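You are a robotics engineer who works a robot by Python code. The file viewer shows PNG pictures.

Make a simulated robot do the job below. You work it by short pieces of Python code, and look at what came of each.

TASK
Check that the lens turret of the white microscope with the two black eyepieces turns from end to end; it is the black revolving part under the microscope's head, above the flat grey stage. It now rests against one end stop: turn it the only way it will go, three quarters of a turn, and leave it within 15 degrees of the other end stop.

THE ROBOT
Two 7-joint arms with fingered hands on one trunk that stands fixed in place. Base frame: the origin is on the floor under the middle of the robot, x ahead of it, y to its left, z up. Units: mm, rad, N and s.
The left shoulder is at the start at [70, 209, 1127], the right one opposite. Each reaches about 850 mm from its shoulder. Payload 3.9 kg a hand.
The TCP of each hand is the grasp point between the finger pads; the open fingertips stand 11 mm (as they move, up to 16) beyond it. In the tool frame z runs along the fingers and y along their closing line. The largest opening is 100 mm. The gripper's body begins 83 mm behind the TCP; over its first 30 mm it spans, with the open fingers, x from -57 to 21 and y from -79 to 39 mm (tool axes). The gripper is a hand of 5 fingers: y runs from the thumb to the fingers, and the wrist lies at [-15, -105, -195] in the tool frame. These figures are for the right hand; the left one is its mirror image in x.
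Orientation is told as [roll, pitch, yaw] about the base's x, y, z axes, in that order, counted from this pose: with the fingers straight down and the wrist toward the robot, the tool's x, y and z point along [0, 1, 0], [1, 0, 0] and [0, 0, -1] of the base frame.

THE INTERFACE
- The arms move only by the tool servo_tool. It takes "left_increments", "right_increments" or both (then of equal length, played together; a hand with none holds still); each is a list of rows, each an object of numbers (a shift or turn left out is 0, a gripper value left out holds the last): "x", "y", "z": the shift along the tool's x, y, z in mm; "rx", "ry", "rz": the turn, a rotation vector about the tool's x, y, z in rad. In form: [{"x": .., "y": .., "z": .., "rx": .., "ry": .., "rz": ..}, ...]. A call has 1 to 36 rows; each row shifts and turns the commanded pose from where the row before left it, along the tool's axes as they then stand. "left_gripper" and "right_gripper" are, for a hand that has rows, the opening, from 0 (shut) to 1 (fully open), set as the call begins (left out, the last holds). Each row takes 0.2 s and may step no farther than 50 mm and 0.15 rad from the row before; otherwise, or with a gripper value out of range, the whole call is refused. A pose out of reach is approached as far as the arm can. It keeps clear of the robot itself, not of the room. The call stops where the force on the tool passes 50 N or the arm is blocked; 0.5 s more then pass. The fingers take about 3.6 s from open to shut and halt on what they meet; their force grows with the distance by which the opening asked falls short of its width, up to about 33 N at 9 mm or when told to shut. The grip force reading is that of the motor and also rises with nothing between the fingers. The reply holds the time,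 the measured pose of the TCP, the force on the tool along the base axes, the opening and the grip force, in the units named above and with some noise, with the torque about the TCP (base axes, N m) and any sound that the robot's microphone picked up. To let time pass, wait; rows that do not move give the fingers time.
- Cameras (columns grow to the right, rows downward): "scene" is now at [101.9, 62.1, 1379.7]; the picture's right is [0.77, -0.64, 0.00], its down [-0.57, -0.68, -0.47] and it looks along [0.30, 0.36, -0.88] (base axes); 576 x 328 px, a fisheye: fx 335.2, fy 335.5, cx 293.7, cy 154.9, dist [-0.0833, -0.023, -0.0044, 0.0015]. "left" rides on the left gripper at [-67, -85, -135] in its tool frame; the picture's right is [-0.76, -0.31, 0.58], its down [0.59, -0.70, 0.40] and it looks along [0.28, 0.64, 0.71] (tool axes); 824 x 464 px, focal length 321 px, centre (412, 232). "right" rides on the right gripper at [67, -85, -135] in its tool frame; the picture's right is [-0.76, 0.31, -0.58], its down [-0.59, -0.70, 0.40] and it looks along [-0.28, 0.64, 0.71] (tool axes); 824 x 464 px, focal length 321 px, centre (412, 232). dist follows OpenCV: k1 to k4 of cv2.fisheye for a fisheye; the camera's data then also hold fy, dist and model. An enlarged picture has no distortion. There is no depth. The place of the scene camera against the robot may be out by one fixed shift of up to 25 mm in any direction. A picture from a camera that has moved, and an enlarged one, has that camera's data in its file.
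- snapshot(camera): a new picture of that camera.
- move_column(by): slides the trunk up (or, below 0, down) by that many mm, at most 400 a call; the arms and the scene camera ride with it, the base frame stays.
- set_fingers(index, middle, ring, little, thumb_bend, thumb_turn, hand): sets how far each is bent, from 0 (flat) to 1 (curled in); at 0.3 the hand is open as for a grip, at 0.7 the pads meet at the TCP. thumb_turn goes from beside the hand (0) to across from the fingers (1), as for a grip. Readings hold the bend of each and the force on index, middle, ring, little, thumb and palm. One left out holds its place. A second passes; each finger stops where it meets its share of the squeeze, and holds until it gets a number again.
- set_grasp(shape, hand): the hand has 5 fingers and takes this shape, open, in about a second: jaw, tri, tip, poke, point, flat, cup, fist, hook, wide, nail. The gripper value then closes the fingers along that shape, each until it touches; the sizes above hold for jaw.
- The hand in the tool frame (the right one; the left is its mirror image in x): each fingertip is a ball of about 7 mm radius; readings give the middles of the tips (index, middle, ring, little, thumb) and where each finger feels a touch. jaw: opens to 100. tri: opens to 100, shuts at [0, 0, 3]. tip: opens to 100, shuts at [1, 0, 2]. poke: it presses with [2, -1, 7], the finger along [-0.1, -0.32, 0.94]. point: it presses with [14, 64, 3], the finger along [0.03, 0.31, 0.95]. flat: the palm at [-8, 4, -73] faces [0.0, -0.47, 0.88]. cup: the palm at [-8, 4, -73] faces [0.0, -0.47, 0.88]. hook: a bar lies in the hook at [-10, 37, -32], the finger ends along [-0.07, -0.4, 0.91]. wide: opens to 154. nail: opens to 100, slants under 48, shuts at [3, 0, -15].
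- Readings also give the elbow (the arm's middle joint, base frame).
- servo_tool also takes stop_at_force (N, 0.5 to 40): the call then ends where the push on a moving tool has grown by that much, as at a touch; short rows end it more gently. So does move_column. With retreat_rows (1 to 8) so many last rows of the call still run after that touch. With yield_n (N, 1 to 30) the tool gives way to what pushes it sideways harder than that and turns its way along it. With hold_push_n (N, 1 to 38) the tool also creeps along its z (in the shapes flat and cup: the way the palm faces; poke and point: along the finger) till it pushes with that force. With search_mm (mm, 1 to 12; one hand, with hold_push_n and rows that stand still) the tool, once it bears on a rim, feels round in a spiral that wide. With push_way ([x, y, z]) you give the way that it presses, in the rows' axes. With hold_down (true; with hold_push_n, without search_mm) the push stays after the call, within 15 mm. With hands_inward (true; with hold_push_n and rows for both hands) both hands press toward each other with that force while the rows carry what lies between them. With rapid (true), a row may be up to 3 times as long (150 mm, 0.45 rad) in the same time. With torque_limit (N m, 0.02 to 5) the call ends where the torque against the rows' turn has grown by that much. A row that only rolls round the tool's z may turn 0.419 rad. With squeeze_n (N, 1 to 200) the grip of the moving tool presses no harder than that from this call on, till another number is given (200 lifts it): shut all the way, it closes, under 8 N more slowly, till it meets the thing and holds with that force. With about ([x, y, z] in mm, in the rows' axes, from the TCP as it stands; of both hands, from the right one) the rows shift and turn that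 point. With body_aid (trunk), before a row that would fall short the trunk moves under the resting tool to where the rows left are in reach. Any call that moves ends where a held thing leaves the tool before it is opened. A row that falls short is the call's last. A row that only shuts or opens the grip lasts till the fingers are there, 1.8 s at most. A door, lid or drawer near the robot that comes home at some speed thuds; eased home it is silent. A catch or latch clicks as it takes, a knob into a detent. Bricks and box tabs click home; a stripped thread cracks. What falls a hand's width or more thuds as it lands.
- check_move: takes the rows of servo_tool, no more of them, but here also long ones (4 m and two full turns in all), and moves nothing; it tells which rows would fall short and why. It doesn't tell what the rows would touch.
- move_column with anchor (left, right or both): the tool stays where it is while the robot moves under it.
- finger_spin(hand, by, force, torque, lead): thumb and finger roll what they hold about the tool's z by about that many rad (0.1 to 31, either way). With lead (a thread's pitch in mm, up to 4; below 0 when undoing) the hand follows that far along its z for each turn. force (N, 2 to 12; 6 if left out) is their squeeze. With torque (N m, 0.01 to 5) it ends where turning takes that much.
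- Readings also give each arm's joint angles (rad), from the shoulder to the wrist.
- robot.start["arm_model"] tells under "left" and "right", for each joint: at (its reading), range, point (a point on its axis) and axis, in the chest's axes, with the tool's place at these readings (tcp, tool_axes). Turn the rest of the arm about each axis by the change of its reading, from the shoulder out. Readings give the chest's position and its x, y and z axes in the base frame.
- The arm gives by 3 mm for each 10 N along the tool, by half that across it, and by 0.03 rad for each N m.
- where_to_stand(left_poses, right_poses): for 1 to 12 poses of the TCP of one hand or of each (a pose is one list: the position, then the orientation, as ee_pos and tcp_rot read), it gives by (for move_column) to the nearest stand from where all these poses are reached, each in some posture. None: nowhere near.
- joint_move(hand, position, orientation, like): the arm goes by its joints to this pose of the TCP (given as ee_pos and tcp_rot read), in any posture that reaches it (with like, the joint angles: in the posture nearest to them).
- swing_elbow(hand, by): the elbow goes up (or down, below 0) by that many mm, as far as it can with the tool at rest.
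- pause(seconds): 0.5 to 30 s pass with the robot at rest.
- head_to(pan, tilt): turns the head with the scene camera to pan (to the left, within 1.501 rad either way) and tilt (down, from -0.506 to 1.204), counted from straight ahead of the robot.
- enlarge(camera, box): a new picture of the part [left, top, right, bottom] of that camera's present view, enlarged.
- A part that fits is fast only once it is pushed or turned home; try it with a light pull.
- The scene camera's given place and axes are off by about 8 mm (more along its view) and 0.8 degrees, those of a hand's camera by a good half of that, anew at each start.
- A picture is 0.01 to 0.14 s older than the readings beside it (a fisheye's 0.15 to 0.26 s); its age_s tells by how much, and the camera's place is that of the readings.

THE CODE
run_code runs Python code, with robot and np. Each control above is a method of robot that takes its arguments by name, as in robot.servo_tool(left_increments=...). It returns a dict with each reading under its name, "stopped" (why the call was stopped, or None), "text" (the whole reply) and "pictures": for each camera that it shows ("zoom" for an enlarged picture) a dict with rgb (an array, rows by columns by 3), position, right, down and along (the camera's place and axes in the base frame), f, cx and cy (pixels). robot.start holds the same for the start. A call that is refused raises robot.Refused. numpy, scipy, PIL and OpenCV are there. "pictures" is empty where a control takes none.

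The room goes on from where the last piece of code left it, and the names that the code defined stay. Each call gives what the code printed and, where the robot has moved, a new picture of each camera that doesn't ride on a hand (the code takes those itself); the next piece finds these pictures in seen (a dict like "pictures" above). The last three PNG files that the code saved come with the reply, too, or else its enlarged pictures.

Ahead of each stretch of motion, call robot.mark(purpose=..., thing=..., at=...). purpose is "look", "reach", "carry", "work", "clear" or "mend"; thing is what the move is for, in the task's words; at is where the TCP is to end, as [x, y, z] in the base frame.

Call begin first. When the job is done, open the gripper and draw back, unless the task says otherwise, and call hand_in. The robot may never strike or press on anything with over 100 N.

Request:
begin()

```text
The code runs in /workdir/runs/start0.
t: 0.0
left_ee_pos: [391.6, 423.5, 1005.5]
left_tcp_rot: [-0.001, -0.002, 0.42]
left_force: [0.3, 0.1, 0.0]
left_ft_torque: [-0.03, 0.02, 0.02]
left_grip_width: 99.6
left_finger_force: 0.1
left_shape: jaw
left_bend: [0.3, 0.3, 0.3, 0.3, 0.3, 0.98]
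left_finger forces: [0.1, 0.0, 0.0, 0.1, 0.0, 0.0]
left_fingertips: [[-5.8, 55.2, -0.3], [10.3, 56.3, 4.5], [28.4, 58.1, -0.4], [42.5, 54.6, -22.0], [0.0, -57.3, 2.9]]
left_joint angles: [2.817, -0.335, -0.876, 2.361, -1.874, 0.71, 1.511]
left_elbow: [177.7, 132.2, 1388.9]
right_ee_pos: [582.6, 0.6, 1059.0]
right_tcp_rot: [0.001, 0.001, 0.418]
right_force: [0.8, 0.0, 0.2]
right_ft_torque: [0.0, 0.01, 0.0]
right_grip_width: 100.1
right_finger_force: 0.1
right_shape: jaw
right_bend: [0.3, 0.3, 0.3, 0.3, 0.3, 0.98]
right_finger forces: [0.1, 0.0, 0.0, 0.0, 0.0, 0.0]
right_fingertips: [[6.5, 55.0, -0.1], [-10.3, 57.1, 4.5], [-27.8, 56.6, 0.6], [-42.8, 52.8, -21.1], [0.1, -58.8, 2.7]]
right_joint angles: [2.707, 0.045, 0.466, 1.663, -0.255, -0.55, 0.351]
right_elbow: [216.1, -207.0, 1374.9]
trunk travel left (down, up): [-769.0, 71.0]
chest position: [-0.8, 0.8, 1127.6]
chest axes: [[1.0, 0.0, 0.0], [0.0, 1.0, 0.0], [0.0, 0.0, 1.0]]
head pan, tilt: [0.874, 1.082]
at 0 s; pictures: scene
```

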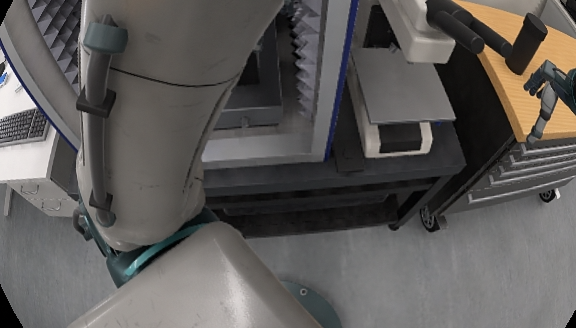

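```python
print(robot.start.keys())
print(robot.start['arm_model'])
from PIL import Image
def sv(p,name,s=1):
    im=Image.fromarray(p['rgb'])
    if s!=1: im=im.resize((int(im.width*s),int(im.height*s)),Image.LANCZOS)
    im.save(name)
def info(p): print({k:(np.round(v,3).tolist() if not isinstance(v,str) else v) for k,v in p.items() if k!='rgb'})
for c in ['scene','left','right']:
    r=robot.snapshot(camera=c); p=r['pictures'][c]; info(p); sv(p,c+'.png',2 if c=='scene' else 1.5)
```

```text
dict_keys(['stopped', 'text', 't', 'left_ee_pos', 'left_tcp_rot', 'left_force', 'left_ft_torque', 'left_grip_width', 'left_finger_force', 'left_shape', 'left_bend', 'left_finger forces', 'left_fingertips', 'left_joint angles', 'left_elbow', 'right_ee_pos', 'right_tcp_rot', 'right_force', 'right_ft_torque', 'right_grip_width', 'right_finger_force', 'right_shape', 'right_bend', 'right_finger forces', 'right_fingertips', 'right_joint angles', 'right_elbow', 'trunk travel left (down, up)', 'chest position', 'chest axes', 'head pan, tilt', 'pictures', 'arm_model'])
{'left': {'at': [2.81714, -0.33563, -0.87581, 2.36126, -1.87448, 0.7107, 1.51198], 'range': [[-1.15192, 2.96706], [-0.40143, 2.56563], [-2.56563, 2.56563], [0.03491, 2.51327], [-2.86234, 2.86234], [-2.86234, 2.86234], [-3.00197, 3.00197]], 'point': [[70.0, 139.5, 0.0], [70.0, 208.7, 0.0], [96.0, 180.3, 77.4], [177.1, 135.3, 258.9], [227.0, 224.0, 212.5], [288.8, 394.5, 72.6], [319.0, 407.9, 28.6]], 'axis': [[0.0, -1.0, 0.0], [-0.9478, 0.0, 0.3187], [-0.3009, 0.3294, -0.8949], [-0.6608, 0.6046, 0.4448], [-0.2699, -0.7443, 0.6109], [-0.8848, -0.4501, -0.1205], [-0.5495, -0.2448, 0.7988]], 'slides': [False, False, False, False, False, False, False], 'tcp': [390.9, 423.6, -122.4], 'tool_axes': [[-0.407, 0.9134, -0.0001], [0.9134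, 0.407, -0.0003], [-0.0003, -0.0002, -1.0]]}, 'right': {'at': [2.70648, 0.04538, 0.46565, 1.664, -0.25534, -0.5503, 0.35133], 'range': [[-1.15192, 2.96706], [-0.40143, 2.56563], [-2.56563, 2.56563], [0.03491, 2.51327], [-2.86234, 2.86234], [-2.86234, 2.86234], [-3.00197, 3.00197]], 'point': [[70.0, -139.5, 0.0], [70.0, -208.7, 0.0], [106.4, -212.7, 78.3], [215.6, -208.5, 250.4], [314.0, -160.0, 228.6], [491.8, -56.7, 127.6], [522.0, -43.3, 83.7]], 'axis': [[0.0, -1.0, 0.0], [0.9068, 0.0, -0.4216], [0.4211, -0.0453, 0.9059], [-0.39, 0.8926, 0.2259], [0.7761, 0.4507, -0.4411], [0.8233, -0.5232, -0.22], [0.5498, 0.245, -0.7986]], 'slides': [False, False, False, False, False, False, False], 'tcp': [581.8, -0.2, -67.4], 'tool_axes': [[-0.4071, 0.9134, -0.0001], [0.9134, 0.4071, 0.0001], [0.0001, 0.0, -1.0]]}}
{'position': [101.9, 62.1, 1379.7], 'right': [0.767, -0.641, 0.0], 'down': [-0.566, -0.677, -0.47], 'along': [0.301, 0.36, -0.883], 'f': 335.2, 'cx': 293.7, 'cy': 154.9, 'fy': 335.5, 'dist': [-0.083, -0.023, -0.004, 0.002], 'model': 'fisheye', 'age_s': 0.232}
{'position': [340.8, 329.7, 1139.7], 'right': [0.027, -0.817, -0.576], 'down': [-0.882, 0.252, -0.398], 'along': [0.47, 0.519, -0.714], 'f': 320.6, 'cx': 412.0, 'cy': 232.0, 'age_s': 0.034}
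{'position': [474.7, 26.6, 1193.7], 'right': [0.587, -0.567, 0.577], 'down': [-0.402, -0.824, -0.4], 'along': [0.702, 0.002, -0.712], 'f': 320.6, 'cx': 412.0, 'cy': 232.0, 'age_s': 0.029}
at 0 s; pictures: scene.png, left.png, right.png
```

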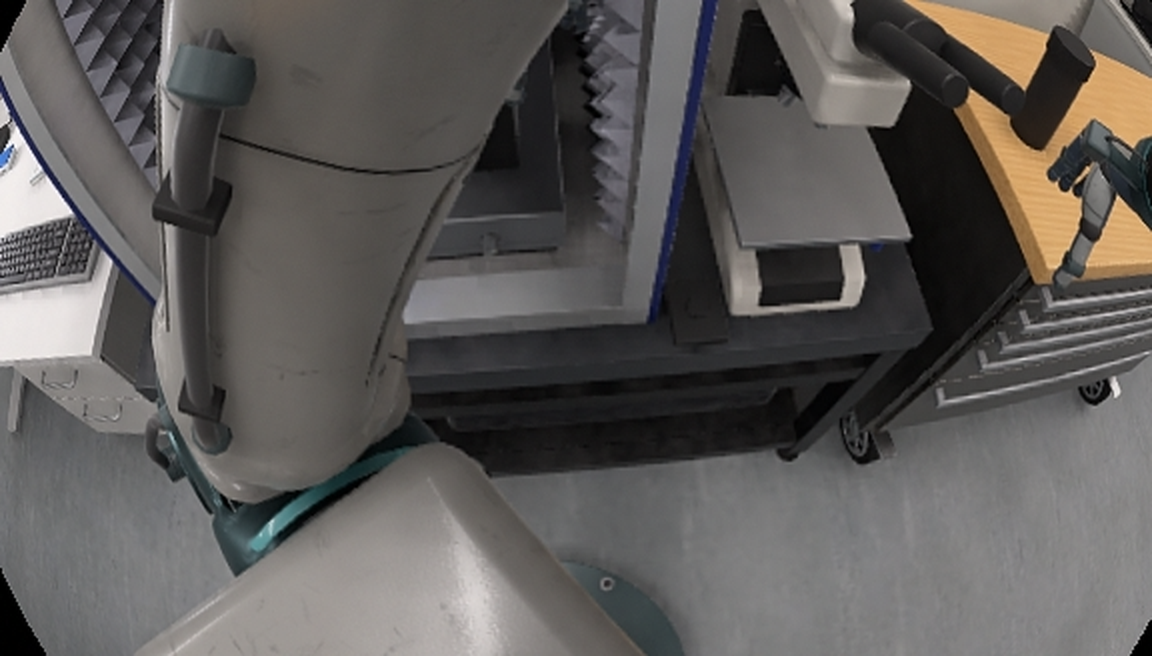

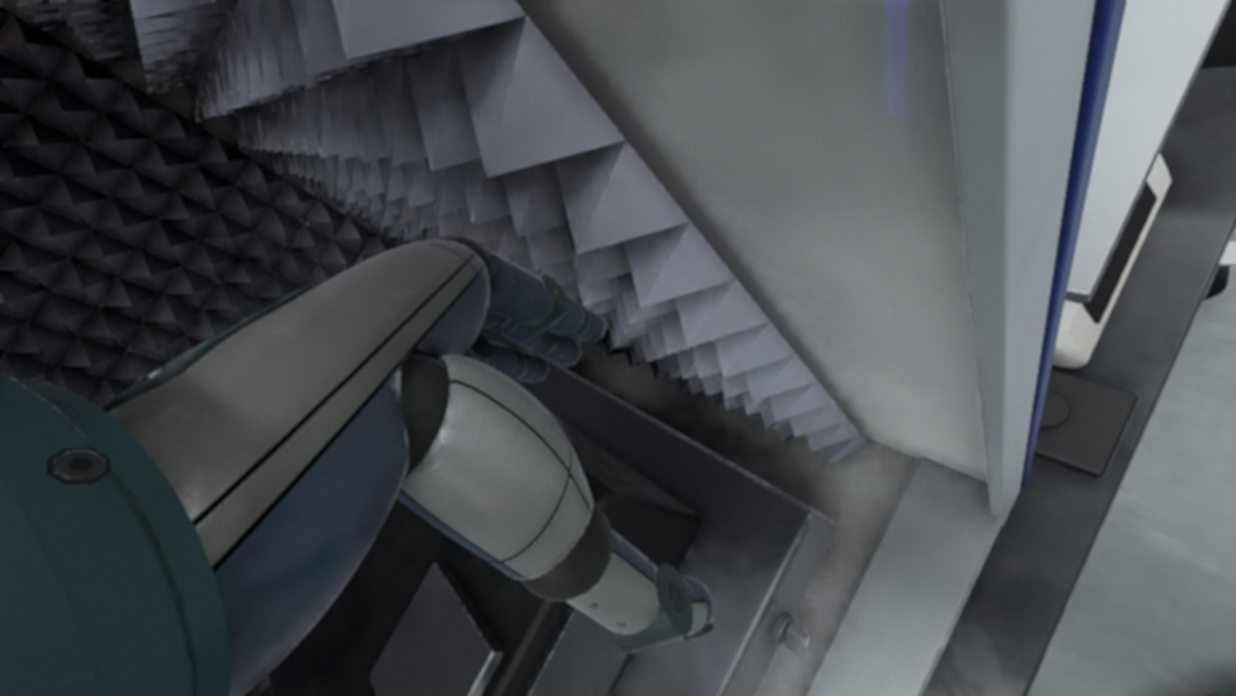

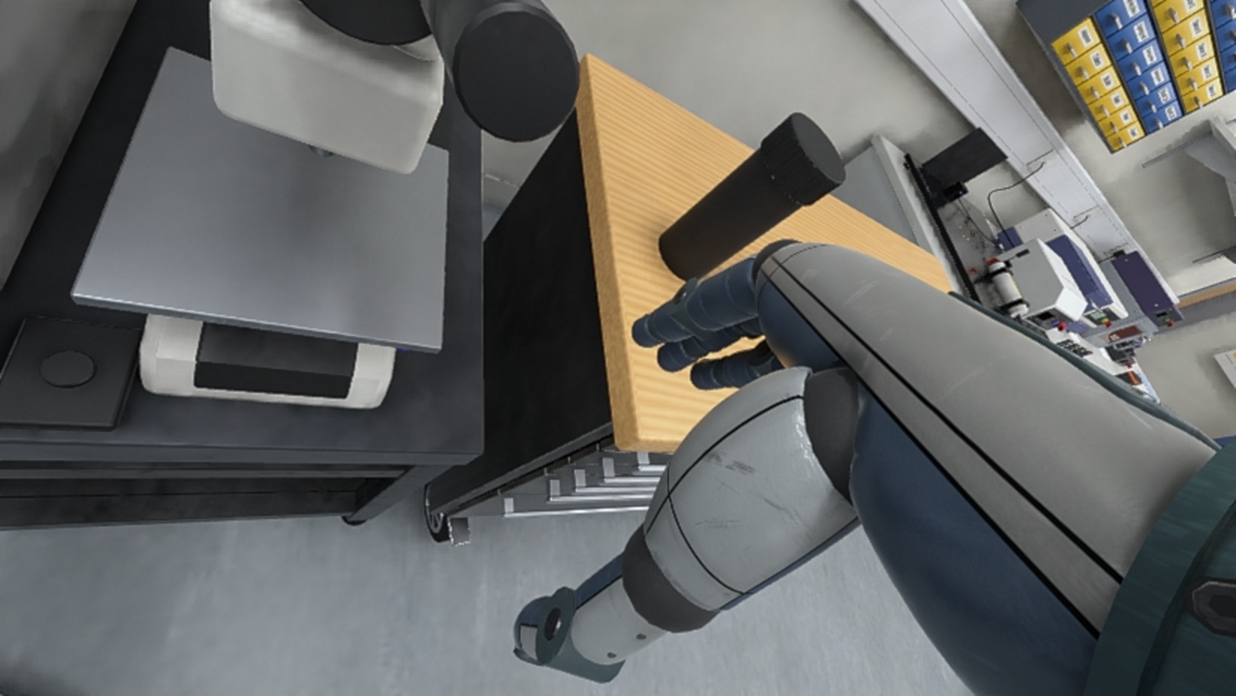

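```python
import cv2
from scipy.spatial.transform import Rotation as Rot
P0={}
for c in ['scene','left','right']:
    P0[c]=robot.snapshot(camera=c)['pictures'][c]
def ray(p,u,v):
    if p.get('model')=='fisheye':
        K=np.array([[p['f'],0,p['cx']],[0,p['fy'],p['cy']],[0,0,1.]])
        x,y=cv2.fisheye.undistortPoints(np.array([[[u,v]]],float),K,np.array(p['dist'],float)).ravel()
    else: x,y=(u-p['cx'])/p['f'],(v-p['cy'])/p['f']
    d=np.array(p['right'])*x+np.array(p['down'])*y+np.array(p['along'])
    return np.array(p['position'],float),d/np.linalg.norm(d)
def proj(p,X):
    X=np.atleast_2d(np.array(X,float))-np.array(p['position'])
    c=np.stack([X@np.array(p['right']),X@np.array(p['down']),X@np.array(p['along'])],1)
    xy=c[:,:2]/c[:,2:]
    if p.get('model')=='fisheye':
        K=np.array([[p['f'],0,p['cx']],[0,p['fy'],p['cy']],[0,0,1.]])
        return cv2.fisheye.distortPoints(xy[None],K,np.array(p['dist'],float))[0]
    return xy*p['f']+[p['cx'],p['cy']]
def tri(*rs):
    A=np.zeros((3,3));b=np.zeros(3)
    for o,d in rs:
        M=np.eye(3)-np.outer(d,d);A+=M;b+=M@o
    X=np.linalg.solve(A,b)
    return X,[float(np.linalg.norm(np.cross(X-o,d))) for o,d in rs]
def onz(r,z):
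    o,d=r; return o+d*(z-o[2])/d[2]
S=lambda u,v:ray(P0['scene'],u/2,v/2); R=lambda u,v:ray(P0['right'],u/1.5,v/1.5); L=lambda u,v:ray(P0['left'],u/1.5,v/1.5)
for n,a in dict(stFL=(S(741,245),R(73,294)),stFR=(S(910,238),R(441,348)),stBL=(S(703,98),R(169,47)),headFR=(S(893,125),R(411,172)),headFL=(S(818,122),R(219,110)),obj=(S(822,125),R(322,153)),tabFR=(S(932,327),R(484,455)),woodFL=(S(1037,281),R(617,447)),eye=(S(955,91),R(515,75)),flask=(S(1072,45),R(818,147))).items():
    print(n,*tri(*a))
robot.mark(purpose='look',thing='white microscope',at=[582,0,1059])
r=robot.head_to(pan=0.42,tilt=0.62)
print(r['text'])
```

```text
stFL [501.32822614 268.02508101 759.50492749] [0.9292020321585106, 0.9292020321583994]
stFR [723.8762938  136.43328759 721.49313928] [1.9754384109471144, 1.9754384109470238]
stBL [643.52623807 466.66509847 764.74129019] [6.975101352461385, 6.975101352461112]
headFR [690.8668378  224.22722908 892.82588242] [4.687286972909214, 4.687286972909234]
headFL [589.65243216 272.15801407 911.5552213 ] [3.8677220737598597, 3.867722073759782]
obj [678.02199617 302.99571033 824.83154939] [2.6370975634646756, 2.637097563464498]
tabFR [771.7339228   21.71476222 558.39581152] [10.151070168283724, 10.151070168283738]
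woodFL [792.53404512 -50.37402838 781.28418741] [8.939367056848917, 8.939367056848928]
eye [ 663.42741562  169.70387504 1028.60856032] [18.125189166086795, 18.125189166086624]
flask [ 863.86021747   79.17382718 1080.30810835] [15.288289263844419, 15.28828926384444]
t: 1.3
left_ee_pos: [391.6, 423.5, 1005.5]
left_tcp_rot: [-0.001, -0.002, 0.42]
left_force: [0.0, 0.5, 0.4]
left_ft_torque: [0.0, 0.01, 0.02]
left_grip_width: 99.6
left_finger_force: 0.1
left_shape: jaw
left_bend: [0.3, 0.3, 0.3, 0.3, 0.3, 0.98]
left_finger forces: [0.0, 0.0, 0.1, 0.0, 0.1, 0.0]
left_fingertips: [[-5.8, 55.2, -0.3], [10.3, 56.3, 4.5], [28.4, 58.1, -0.4], [42.5, 54.6, -22.0], [0.0, -57.3, 2.9]]
left_joint angles: [2.817, -0.335, -0.876, 2.361, -1.874, 0.71, 1.511]
left_elbow: [177.7, 132.2, 1388.9]
right_ee_pos: [582.6, 0.6, 1059.0]
right_tcp_rot: [0.001, 0.001, 0.418]
right_force: [-0.3, -0.2, -0.1]
right_ft_torque: [0.02, -0.01, -0.02]
right_grip_width: 100.1
right_finger_force: 0.2
right_shape: jaw
right_bend: [0.3, 0.3, 0.3, 0.3, 0.3, 0.98]
right_finger forces: [0.0, 0.0, 0.0, 0.1, 0.0, 0.1]
right_fingertips: [[6.5, 55.0, -0.1], [-10.3, 57.1, 4.5], [-27.8, 56.6, 0.6], [-42.8, 52.8, -21.1], [0.1, -58.8, 2.7]]
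right_joint angles: [2.707, 0.045, 0.466, 1.663, -0.255, -0.55, 0.351]
right_elbow: [216.1, -207.0, 1374.9]
trunk travel left (down, up): [-769.0, 71.0]
chest position: [-0.8, 0.8, 1127.6]
chest axes: [[1.0, 0.0, 0.0], [0.0, 1.0, 0.0], [0.0, 0.0, 1.0]]
head pan, tilt: [0.422, 0.62]
at 1 s; pictures: scene
```

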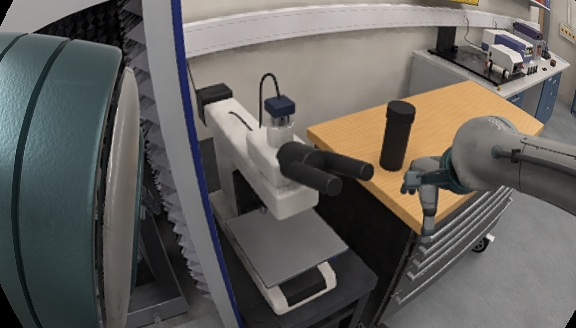

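```python
P1=robot.snapshot(camera='scene')['pictures']['scene']; info(P1); sv(P1,'scene.png',2.5)
r=robot.enlarge(camera='scene',box=[180,60,400,328]); Z1=r['pictures']['zoom']; info(Z1); print(Z1['rgb'].shape); sv(Z1,'z1.png',2)
r=robot.enlarge(camera='right',box=[0,0,420,310]); Z2=r['pictures']['zoom']; info(Z2); print(Z2['rgb'].shape); sv(Z2,'z2.png',1.5)
```

```text
{'position': [156.4, 47.9, 1426.3], 'right': [0.41, -0.912, 0.0], 'down': [-0.529, -0.238, -0.815], 'along': [0.743, 0.334, -0.58], 'f': 335.2, 'cx': 293.7, 'cy': 154.9, 'fy': 335.5, 'dist': [-0.083, -0.023, -0.004, 0.002], 'model': 'fisheye', 'age_s': 0.24}
{'position': [156.4, 47.9, 1426.3], 'right': [0.41, -0.912, 0.0], 'down': [-0.529, -0.238, -0.815], 'along': [0.743, 0.334, -0.58], 'f': 616.6, 'cx': 297.2, 'cy': 190.4, 'age_s': 0.24}
(576, 576, 3)
{'position': [474.7, 26.7, 1193.7], 'right': [0.587, -0.567, 0.577], 'down': [-0.402, -0.824, -0.4], 'along': [0.702, 0.002, -0.712], 'f': 479.9, 'cx': 616.7, 'cy': 347.3, 'age_s': 0.037}
(464, 824, 3)
at 1 s; pictures: scene.png, z1.png, z2.png
```

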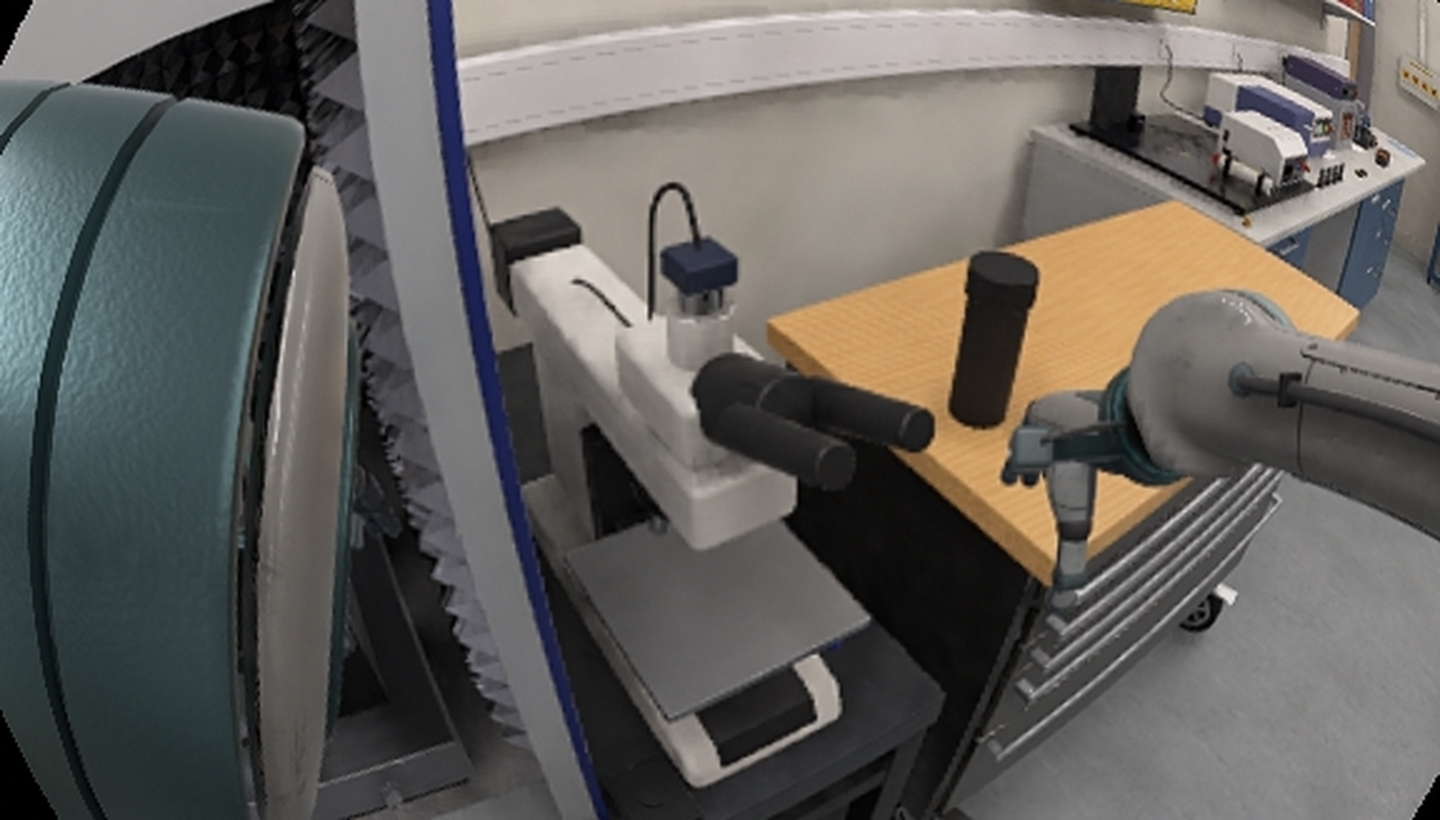

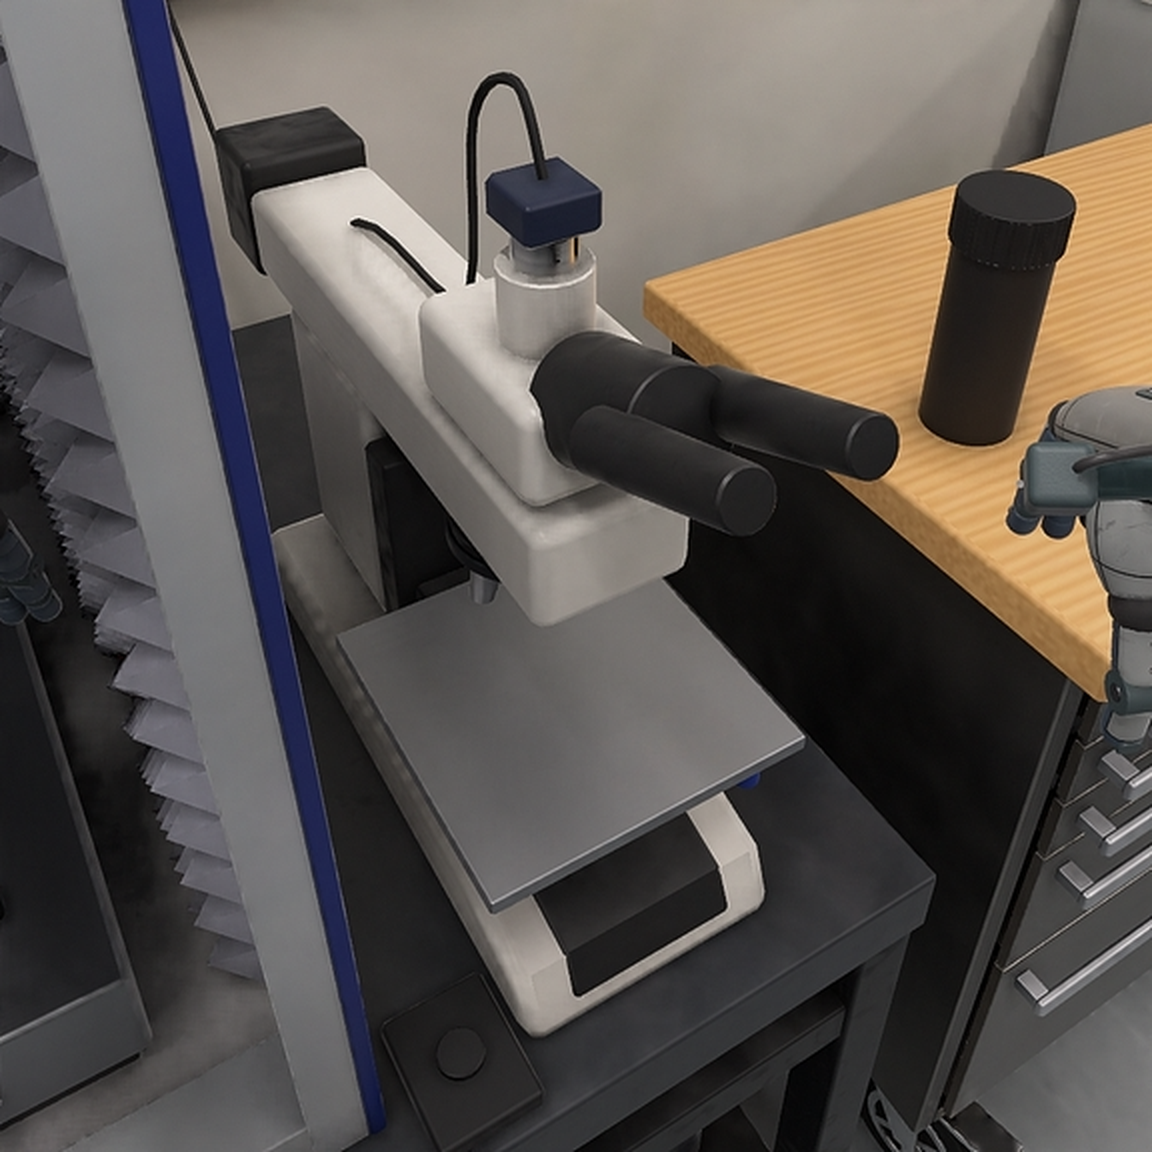

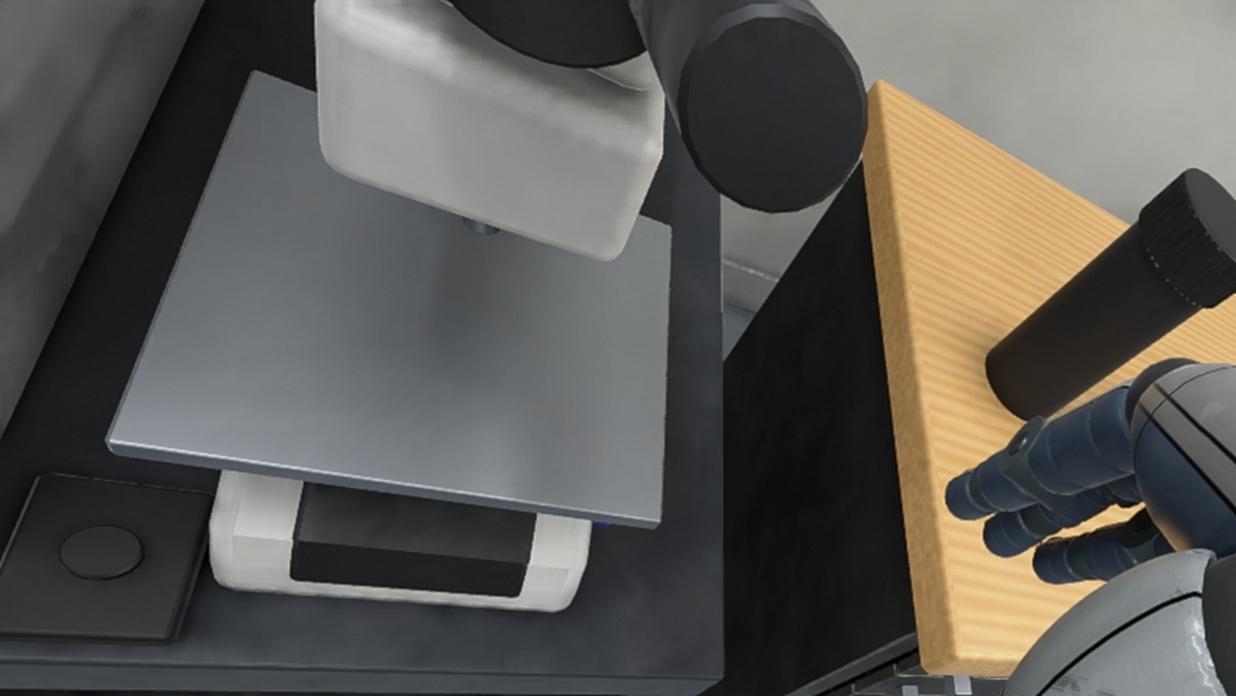

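```python
A=lambda u,v:ray(Z1,u/2,v/2); B=lambda u,v:ray(Z2,u/1.5,v/1.5)
for n,a in dict(stFL=(A(492,902),B(108,440)),stFL3=(A(492,902),B(108,440),L(1088,294)),stFLLR=(B(108,440),L(1088,294)),stFR=(A(805,738),B(660,521)),stBL=(A(337,636),B(254,71)),headFR=(A(684,566),B(615,260)),headFL=(A(540,626),B(327,165)),tabFR=(A(935,877),B(724,676)),woodBL=(A(645,282),B(880,80)),eyeR=(A(873,447),B(772,112)),flask=(A(1015,196),R(818,147)),btn=(A(462,1050),B(101,551),L(1050,408)),plFR=(A(543,1095),B(172,638)),plFL=(A(440,1152),L(1100,473)),plBR=(A(476,974),B(212,492)),plBL=(A(383,1025),B(38,476))).items():
    X,e=tri(*a);print(n,X.round(0),np.round(e,1))
r=robot.enlarge(camera='scene',box=[235,180,315,230]); Z3=r['pictures']['zoom']; info(Z3); sv(Z3,'z1.png',2)
```

```text
stFL [502. 267. 767.] [1.6 1.6]
stFL3 [496. 250. 801.] [12.5  4.8  8.8]
stFLLR [500. 245. 805.] [2.1 2.1]
stFR [727. 139. 718.] [3.9 3.9]
stBL [646. 473. 763.] [4.1 4.1]
headFR [695. 229. 885.] [4. 4.]
headFL [592. 278. 907.] [2.1 2.1]
tabFR [778.  25. 550.] [9.5 9.5]
woodBL [1118.  418.  825.] [13.6 13.6]
eyeR [ 581.  108. 1106.] [6.1 6.1]
flask [ 903.   81. 1074.] [12.3 12.3]
btn [476. 267. 660.] [13.5  4.5  9.5]
plFR [485. 229. 598.] [3.2 3.2]
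plFL [420. 254. 666.] [11.8 11.8]
plBR [540. 309. 596.] [0.9 0.9]
plBL [477. 343. 610.] [2. 2.]
{'position': [156.4, 47.9, 1426.3], 'right': [0.41, -0.912, 0.0], 'down': [-0.529, -0.238, -0.815], 'along': [0.743, 0.334, -0.58], 'f': 2148.7, 'cx': 412.6, 'cy': -42.0, 'age_s': 0.24}
at 1 s; pictures: z1.png
```

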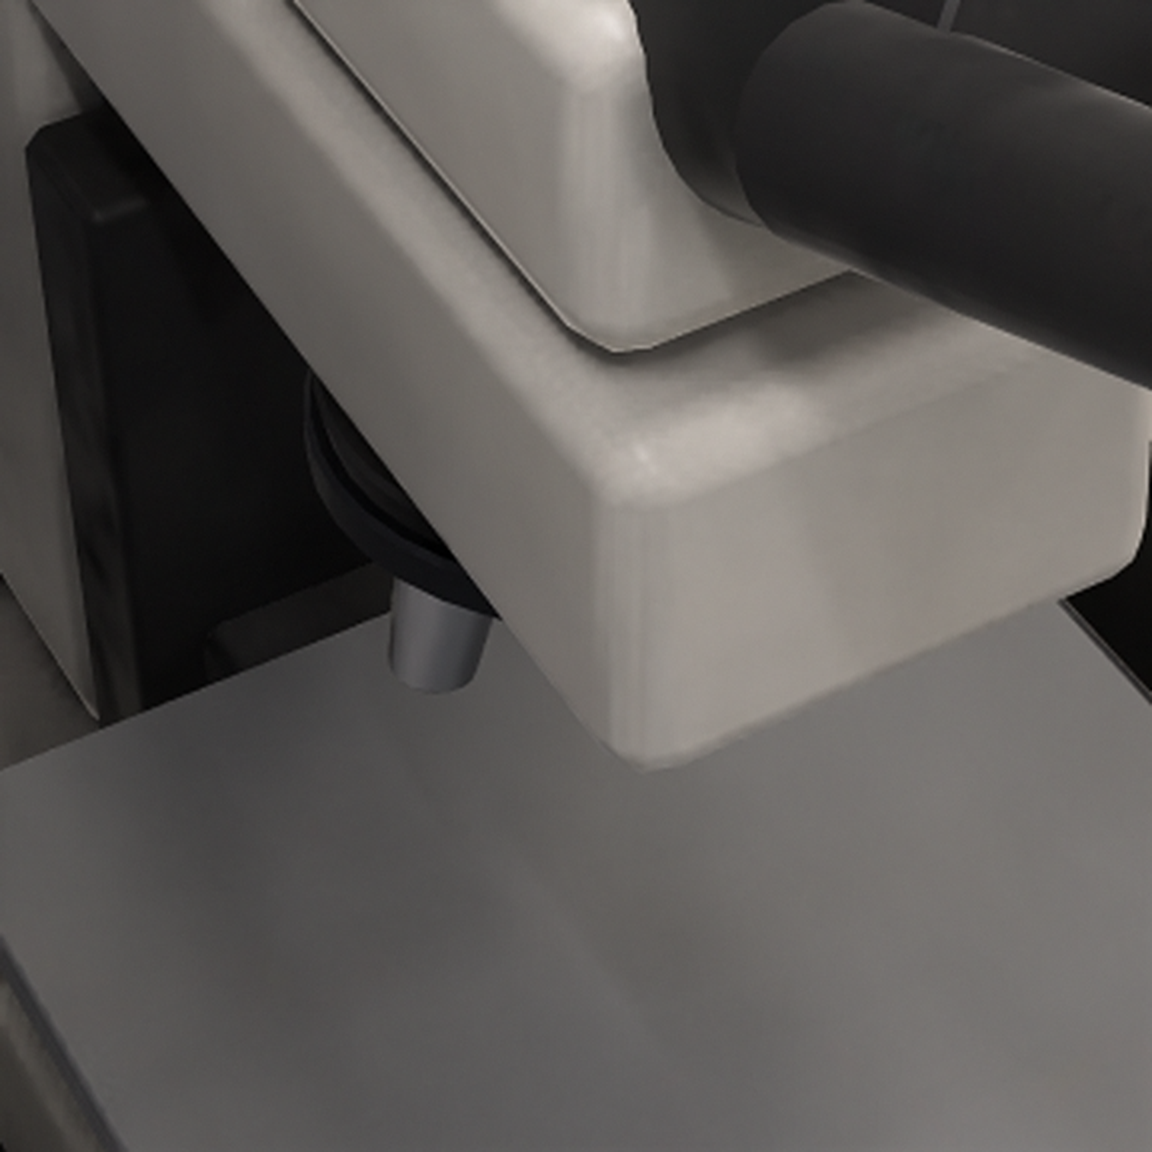

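```python
R0=np.array([[0,1,0],[1,0,0],[0,0,-1.]]).T
def rpy2R(rpy): return Rot.from_euler('xyz',rpy).as_matrix()@R0
def R2rpy(Rm): return Rot.from_matrix(Rm@R0.T).as_euler('xyz')
def pose(r,h): return np.array(r[h+'_ee_pos'],float),rpy2R(r[h+'_tcp_rot'])
def tips(r,h):
    p,Rm=pose(r,h); return p+np.array(r[h+'_fingertips'])@Rm.T
st=robot.start
print(rpy2R(st['right_tcp_rot']).T.round(3))
from PIL import ImageDraw
def ov(p,pts,name,s=2,lines=(),gam=1.0):
    rgb=p['rgb'] if gam==1 else (255*(p['rgb']/255.)**gam).astype(np.uint8)
    im=Image.fromarray(rgb); im=im.resize((int(im.width*s),int(im.height*s)),Image.LANCZOS); d=ImageDraw.Draw(im)
    if len(pts):
        for i,(u,v) in enumerate(proj(p,pts)*s):
            d.ellipse([u-3,v-3,u+3,v+3],outline='red'); d.text((u+5,v),str(i),fill='yellow')
    for l in lines:
        d.line([tuple(x) for x in proj(p,l)*s],fill='lime')
    im.save(name)
Z4=robot.enlarge(camera='scene',box=[375,150,475,255])['pictures']['zoom']; ov(Z4,tips(st,'right'),'a.png')
Z5=robot.enlarge(camera='scene',box=[110,170,210,290])['pictures']['zoom']; ov(Z5,tips(st,'left'),'b.png')
ov(P0['right'],tips(st,'right'),'c.png',1.5)
```

```text
[[-0.406  0.914  0.001]
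 [ 0.914  0.406 -0.001]
 [-0.001  0.001 -1.   ]]
at 1 s; pictures: a.png, b.png, c.png
```

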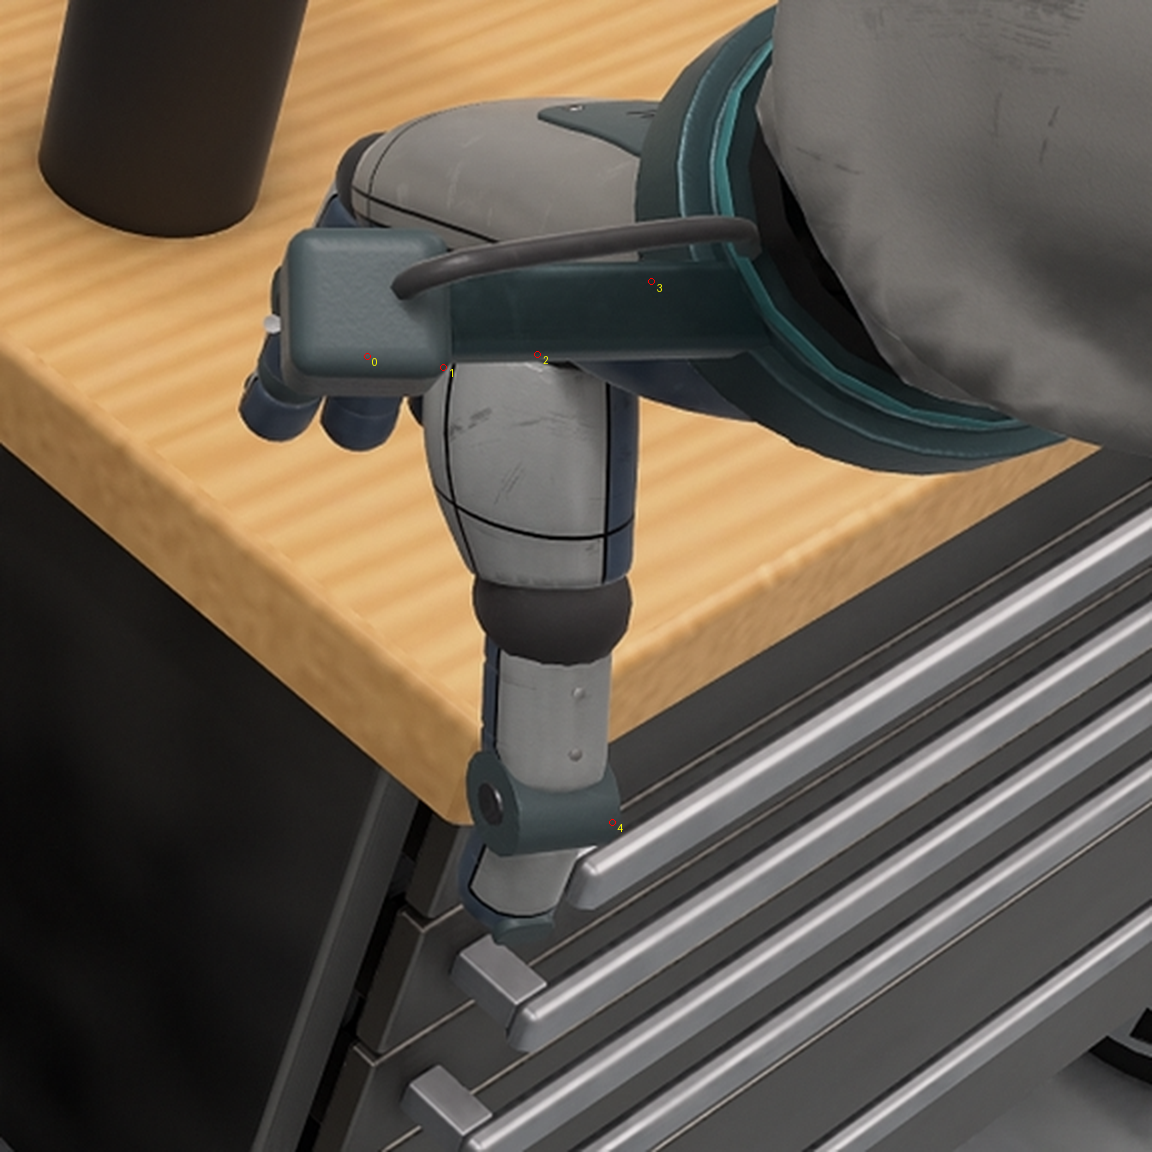

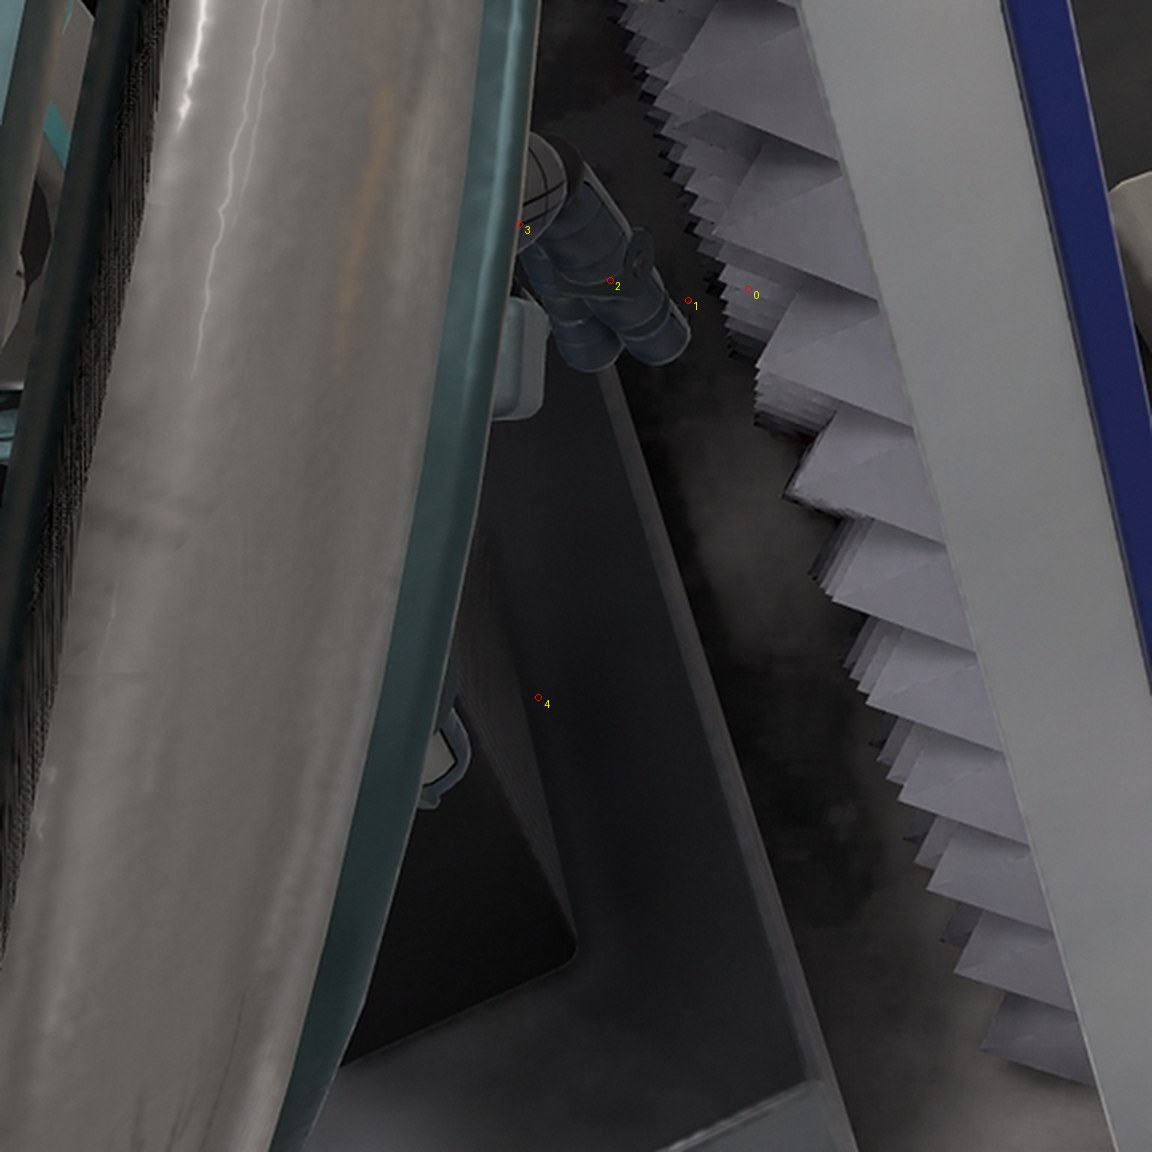

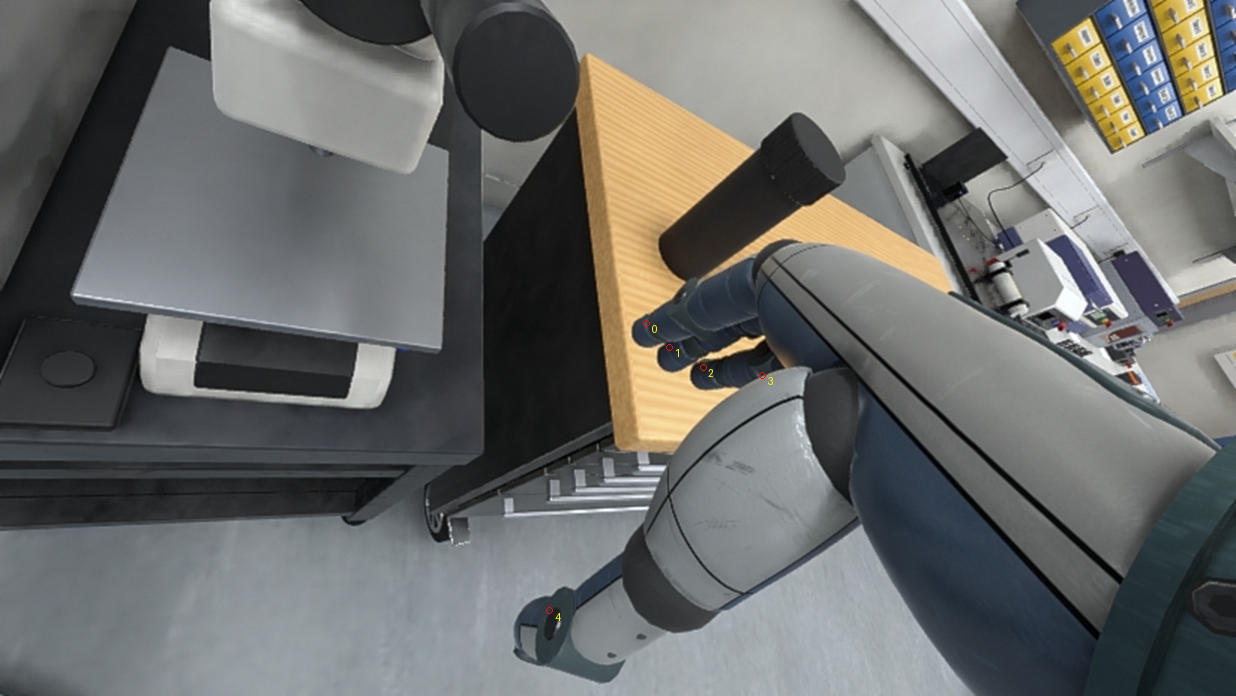

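```python
from scipy.optimize import least_squares
CAL={'scene':np.zeros(9),'left':np.zeros(9),'right':np.zeros(9)}
def corr(p,cam,c=None):
    c=CAL[cam] if c is None else c
    M=np.array([p['right'],p['down'],p['along']],float).T
    q=dict(p); q['position']=np.array(p['position'])+M@c[:3]+c[6:9]
    M2=M@Rot.from_rotvec(c[3:6]).as_matrix()
    q['right'],q['down'],q['along']=M2.T
    return q
V={'S':(P0['scene'],'scene',2),'R':(P0['right'],'right',1.5),'L':(P0['left'],'left',1.5),'A':(Z1,'scene',2),'B':(Z2,'right',1.5),'Z4':(Z4,'scene',2),'Z5':(Z5,'scene',2),'Z3':(Z3,'scene',2)}
OBS={'stFL':[('A',492,902),('B',108,440),('L',1088,294),('S',741,245)],'stFR':[('A',805,738),('B',660,521),('S',910,238)],'stBL':[('A',337,636),('B',254,71),('S',703,98)],
'headFR':[('A',684,566),('B',615,260),('S',893,125)],'headFL':[('A',540,626),('B',327,165),('S',818,122)],'tabFR':[('A',935,877),('B',724,676),('S',932,327)],'woodBL':[('A',645,282),('B',880,80)],'eyeR':[('A',873,447),('B',772,112)],
'btn':[('A',462,1050),('B',101,551),('L',1050,408)],'plFR':[('A',543,1095),('B',172,638),('L',1136,394)],'plFL':[('A',440,1152),('L',1100,473)],'plBR':[('A',476,974),('B',212,492)],'plBL':[('A',383,1025),('B',38,476)],
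'flask':[('A',1015,196),('R',818,147),('S',1072,45)],'eyeL':[('A',748,499),('S',955,91)],'postBot':[('A',386,1125),('L',1030,480),('S',660,318)]}
tr,tl=tips(st,'right'),tips(st,'left')
KN=[(tr[0],'Z4',277,407),(tr[1],'Z4',358,416),(tr[4],'Z4',510,895),(tl[0],'Z5',660,336),(tl[1],'Z5',590,343),(tr[0],'R',648,332),(tr[1],'R',673,357),(tr[2],'R',705,375)]
def ba(flat=[['stFL','stFR','stBL'],['plFR','plFL','plBR','plBL']],show=True):
    names=list(OBS); X0=[tri(*[ray(corr(V[v][0],V[v][1]),u/V[v][2],w/V[v][2]) for v,u,w in OBS[n]])[0] for n in names]
    cams=['scene','left','right']
    sig={'scene':[5,5,8,.009,.009,.009,14,14,14],'left':[3,3,4,.006,.006,.006,.3,.3,.3],'right':[3,3,4,.006,.006,.006,.3,.3,.3]}
    def res(x):
        C={c:x[9*i:9*i+9]*sig[c] for i,c in enumerate(cams)}; X=dict(zip(names,x[27:].reshape(-1,3)))
        Q={v:corr(p,c,C[c]) for v,(p,c,s) in V.items()}
        out=[x[:27]]
        for n in names:
            for v,u,w in OBS[n]: out.append((proj(Q[v],X[n])[0]-np.array([u,w])/V[v][2])/Q[v]['f']/0.003)
        for Xk,v,u,w in KN: out.append((proj(Q[v],Xk)[0]-np.array([u,w])/V[v][2])/Q[v]['f']*np.linalg.norm(Xk-Q[v]['position'])/1.5)
        for f in flat: z=np.array([X[n][2] for n in f]); out.append(z-z.mean())
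        return np.concatenate(out)
    s=least_squares(res,np.concatenate([np.zeros(27),np.ravel(X0)]),loss='soft_l1')
    for i,c in enumerate(cams): CAL[c]=s.x[9*i:9*i+9]*sig[c]; print(c,CAL[c].round(3))
    print('cost',s.cost)
    X=dict(zip(names,s.x[27:].reshape(-1,3)))
    if show:
        for n in X: print(n,X[n].round(1))
    return X
np.set_printoptions(suppress=True,linewidth=150)
X=ba()
def rr(v,u,w): p,c,s=V[v]; return ray(corr(p,c),u/s,w/s)
a=X['stFR']-X['stFL'];b=X['stBL']-X['stFL'];print(np.degrees(np.arctan2(a[1],a[0])),np.degrees(np.arctan2(b[1],b[0])),np.linalg.norm(a),np.linalg.norm(b))
```

```text
scene [ 1.485  2.224 -6.646  0.007  0.01  -0.002 17.024 -5.089  0.732]
left [ 1.571 -0.372 -1.881  0.002  0.004 -0.    -0.001 -0.017  0.   ]
right [-0.118 -3.745  3.801 -0.001 -0.002 -0.005  0.02   0.02  -0.002]
cost 11.99698302994145
stFL [500.6 242.8 808.4]
stFR [678.7 116.9 808.3]
stBL [631.5 428.6 808.5]
headFR [659.1 196.1 942.3]
headFL [579.3 246.7 946.4]
tabFR [735.9  20.1 642.9]
woodBL [1062.1  379.3  866.7]
eyeR [ 561.2   90.6 1129.7]
btn [481.2 258.3 672.7]
plFR [485.6 206.7 658.8]
plFL [432.4 244.7 659.2]
plBR [533.8 278.8 659.1]
plBL [478.  314.6 659.3]
flask [ 967.9   80.2 1057. ]
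eyeL [ 513.7  126.  1128.4]
postBot [433.2 284.  655.6]
-35.24513474305199 54.82373381790019 218.16488955404887 227.26223282754668
at 1 s; pictures: none, as the robot has not moved
```

```python
YAW=np.radians(54.8); U=np.array([np.cos(YAW),np.sin(YAW),0]); W=np.array([-np.sin(YAW),np.cos(YAW),0]); EZ=np.array([0,0,1.])
O=(X['stFL']+X['stFR'])/2; O[2]=0
def m2b(p): return O+np.array(p,float)@np.array([U,W,EZ])
def b2m(p): return (np.array(p,float)-O)@np.array([U,W,EZ]).T
for n in X: print(n,b2m(X[n]).round(0))
print('shoulders',b2m([70,209,1127]),b2m([70,-209,1127]),'tcp',b2m(st['left_ee_pos']),b2m(st['right_ee_pos']))
low=[(308,465),(320,500),(345,535),(385,570),(440,598),(495,617)]
for z in [870,880,890,900,910,920]:
    pts=np.array([b2m(onz(rr('Z3',*q),z)) for q in low])[:,:2]
    s=least_squares(lambda x:np.linalg.norm(pts-x[:2],axis=1)-x[2],[120,0,45]); print(z,s.x.round(1),s.fun.round(1))
for z in [850,860,870,880]: print(z,b2m(onz(rr('Z3',432,672),z)).round(0),b2m(onz(rr('B',484,225),z)).round(0))
# arm model
AM=st['arm_model']
def fk(h,q,chest=None,full=False):
    m=AM[h]; Rm=np.eye(3); t=np.zeros(3); pts=[];axs=[]
    for i in range(7):
        a=np.array(m['axis'][i]);a=a/np.linalg.norm(a);p=np.array(m['point'][i])
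        pts.append(Rm@p+t);axs.append(Rm@a)
        Ri=Rot.from_rotvec(a*(q[i]-m['at'][i])).as_matrix()
        t=t+Rm@(p-Ri@p); Rm=Rm@Ri
    c=np.zeros(3) if chest is None else np.array(chest)
    P=Rm@np.array(m['tcp'])+t+c; T=Rm@np.array(m['tool_axes']).T
    return (P,T,np.array(pts)+c,np.array(axs)) if full else (P,T)
for h in ['left','right']:
    P,T,pts,axs=fk(h,np.zeros(7),full=True); print(h,P.round(0),T.T.round(2),pts.round(0),axs.round(2))
```

```text
stFL [  0. 109. 808.]
stFR [  -0. -109.  808.]
stBL [227. 109. 808.]
headFR [ 53. -47. 942.]
headFL [ 49.  47. 946.]
tabFR [ -46. -212.  643.]
woodBL [ 435. -271.  867.]
eyeR [ -89.  -28. 1130.]
btn [  2. 134. 673.]
plFR [-38. 101. 659.]
plFL [-38. 166. 659.]
plBR [ 49. 103. 659.]
plBL [ 46. 169. 659.]
flask [ 137. -367. 1057.]
eyeL [ -88.   31. 1128.]
postBot [ -5. 188. 656.]
shoulders [-275.71810163  441.4265321  1127.        ] [-617.28466914  200.47782394 1127.        ] tcp [  84.94011194  302.27746461 1005.5       ] [-150.53189318  -97.57043748 1059.        ]
870 [199.  -25.6  57.5] [-0.1  0.1  0.   0.1 -0.2  0.1]
880 [189.  -20.4  56.5] [-0.1  0.1  0.   0.1 -0.2  0.1]
890 [179.  -15.3  55.5] [-0.1  0.1  0.   0.1 -0.2  0.1]
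900 [169.1 -10.1  54.4] [-0.1  0.1  0.   0.1 -0.2  0.1]
910 [159.1  -4.9  53.4] [-0.1  0.1  0.   0.1 -0.2  0.1]
920 [149.1   0.2  52.4] [-0.1  0.1  0.   0.1 -0.2  0.1]
850 [172.  26. 850.] [136.  -1. 850.]
860 [163.  30. 860.] [126.  -1. 860.]
870 [154.  34. 870.] [117.  -1. 870.]
880 [145.  38. 880.] [108.  -1. 880.]
left [  37.  194. -844.] [[ 0.   1.  -0. ]
 [ 0.8 -0.  -0.6]
 [-0.6 -0.  -0.8]] [[  70.  140.    0.]
 [  70.  209.    0.]
 [  70.  209.  -86.]
 [  40.  209. -288.]
 [  70.  209. -396.]
 [  70.  209. -625.]
 [  70.  209. -680.]] [[ 0.   -1.    0.  ]
 [ 1.    0.    0.  ]
 [-0.    0.    1.  ]
 [ 0.    1.   -0.  ]
 [-0.    0.    1.  ]
 [-0.   -0.87  0.5 ]
 [-0.    0.    1.  ]]
right [  37. -194. -844.] [[-0.   1.   0. ]
 [ 0.8  0.  -0.6]
 [-0.6  0.  -0.8]] [[  70. -140.    0.]
 [  70. -209.    0.]
 [  70. -209.  -86.]
 [  40. -209. -288.]
 [  70. -209. -396.]
 [  70. -209. -625.]
 [  70. -209. -680.]] [[ 0.   -1.    0.  ]
 [-1.    0.    0.  ]
 [-0.    0.   -1.  ]
 [-0.    1.    0.  ]
 [-0.    0.   -1.  ]
 [-0.   -0.87 -0.5 ]
 [-0.    0.   -1.  ]]
at 1 s; pictures: none, as the robot has not moved
```

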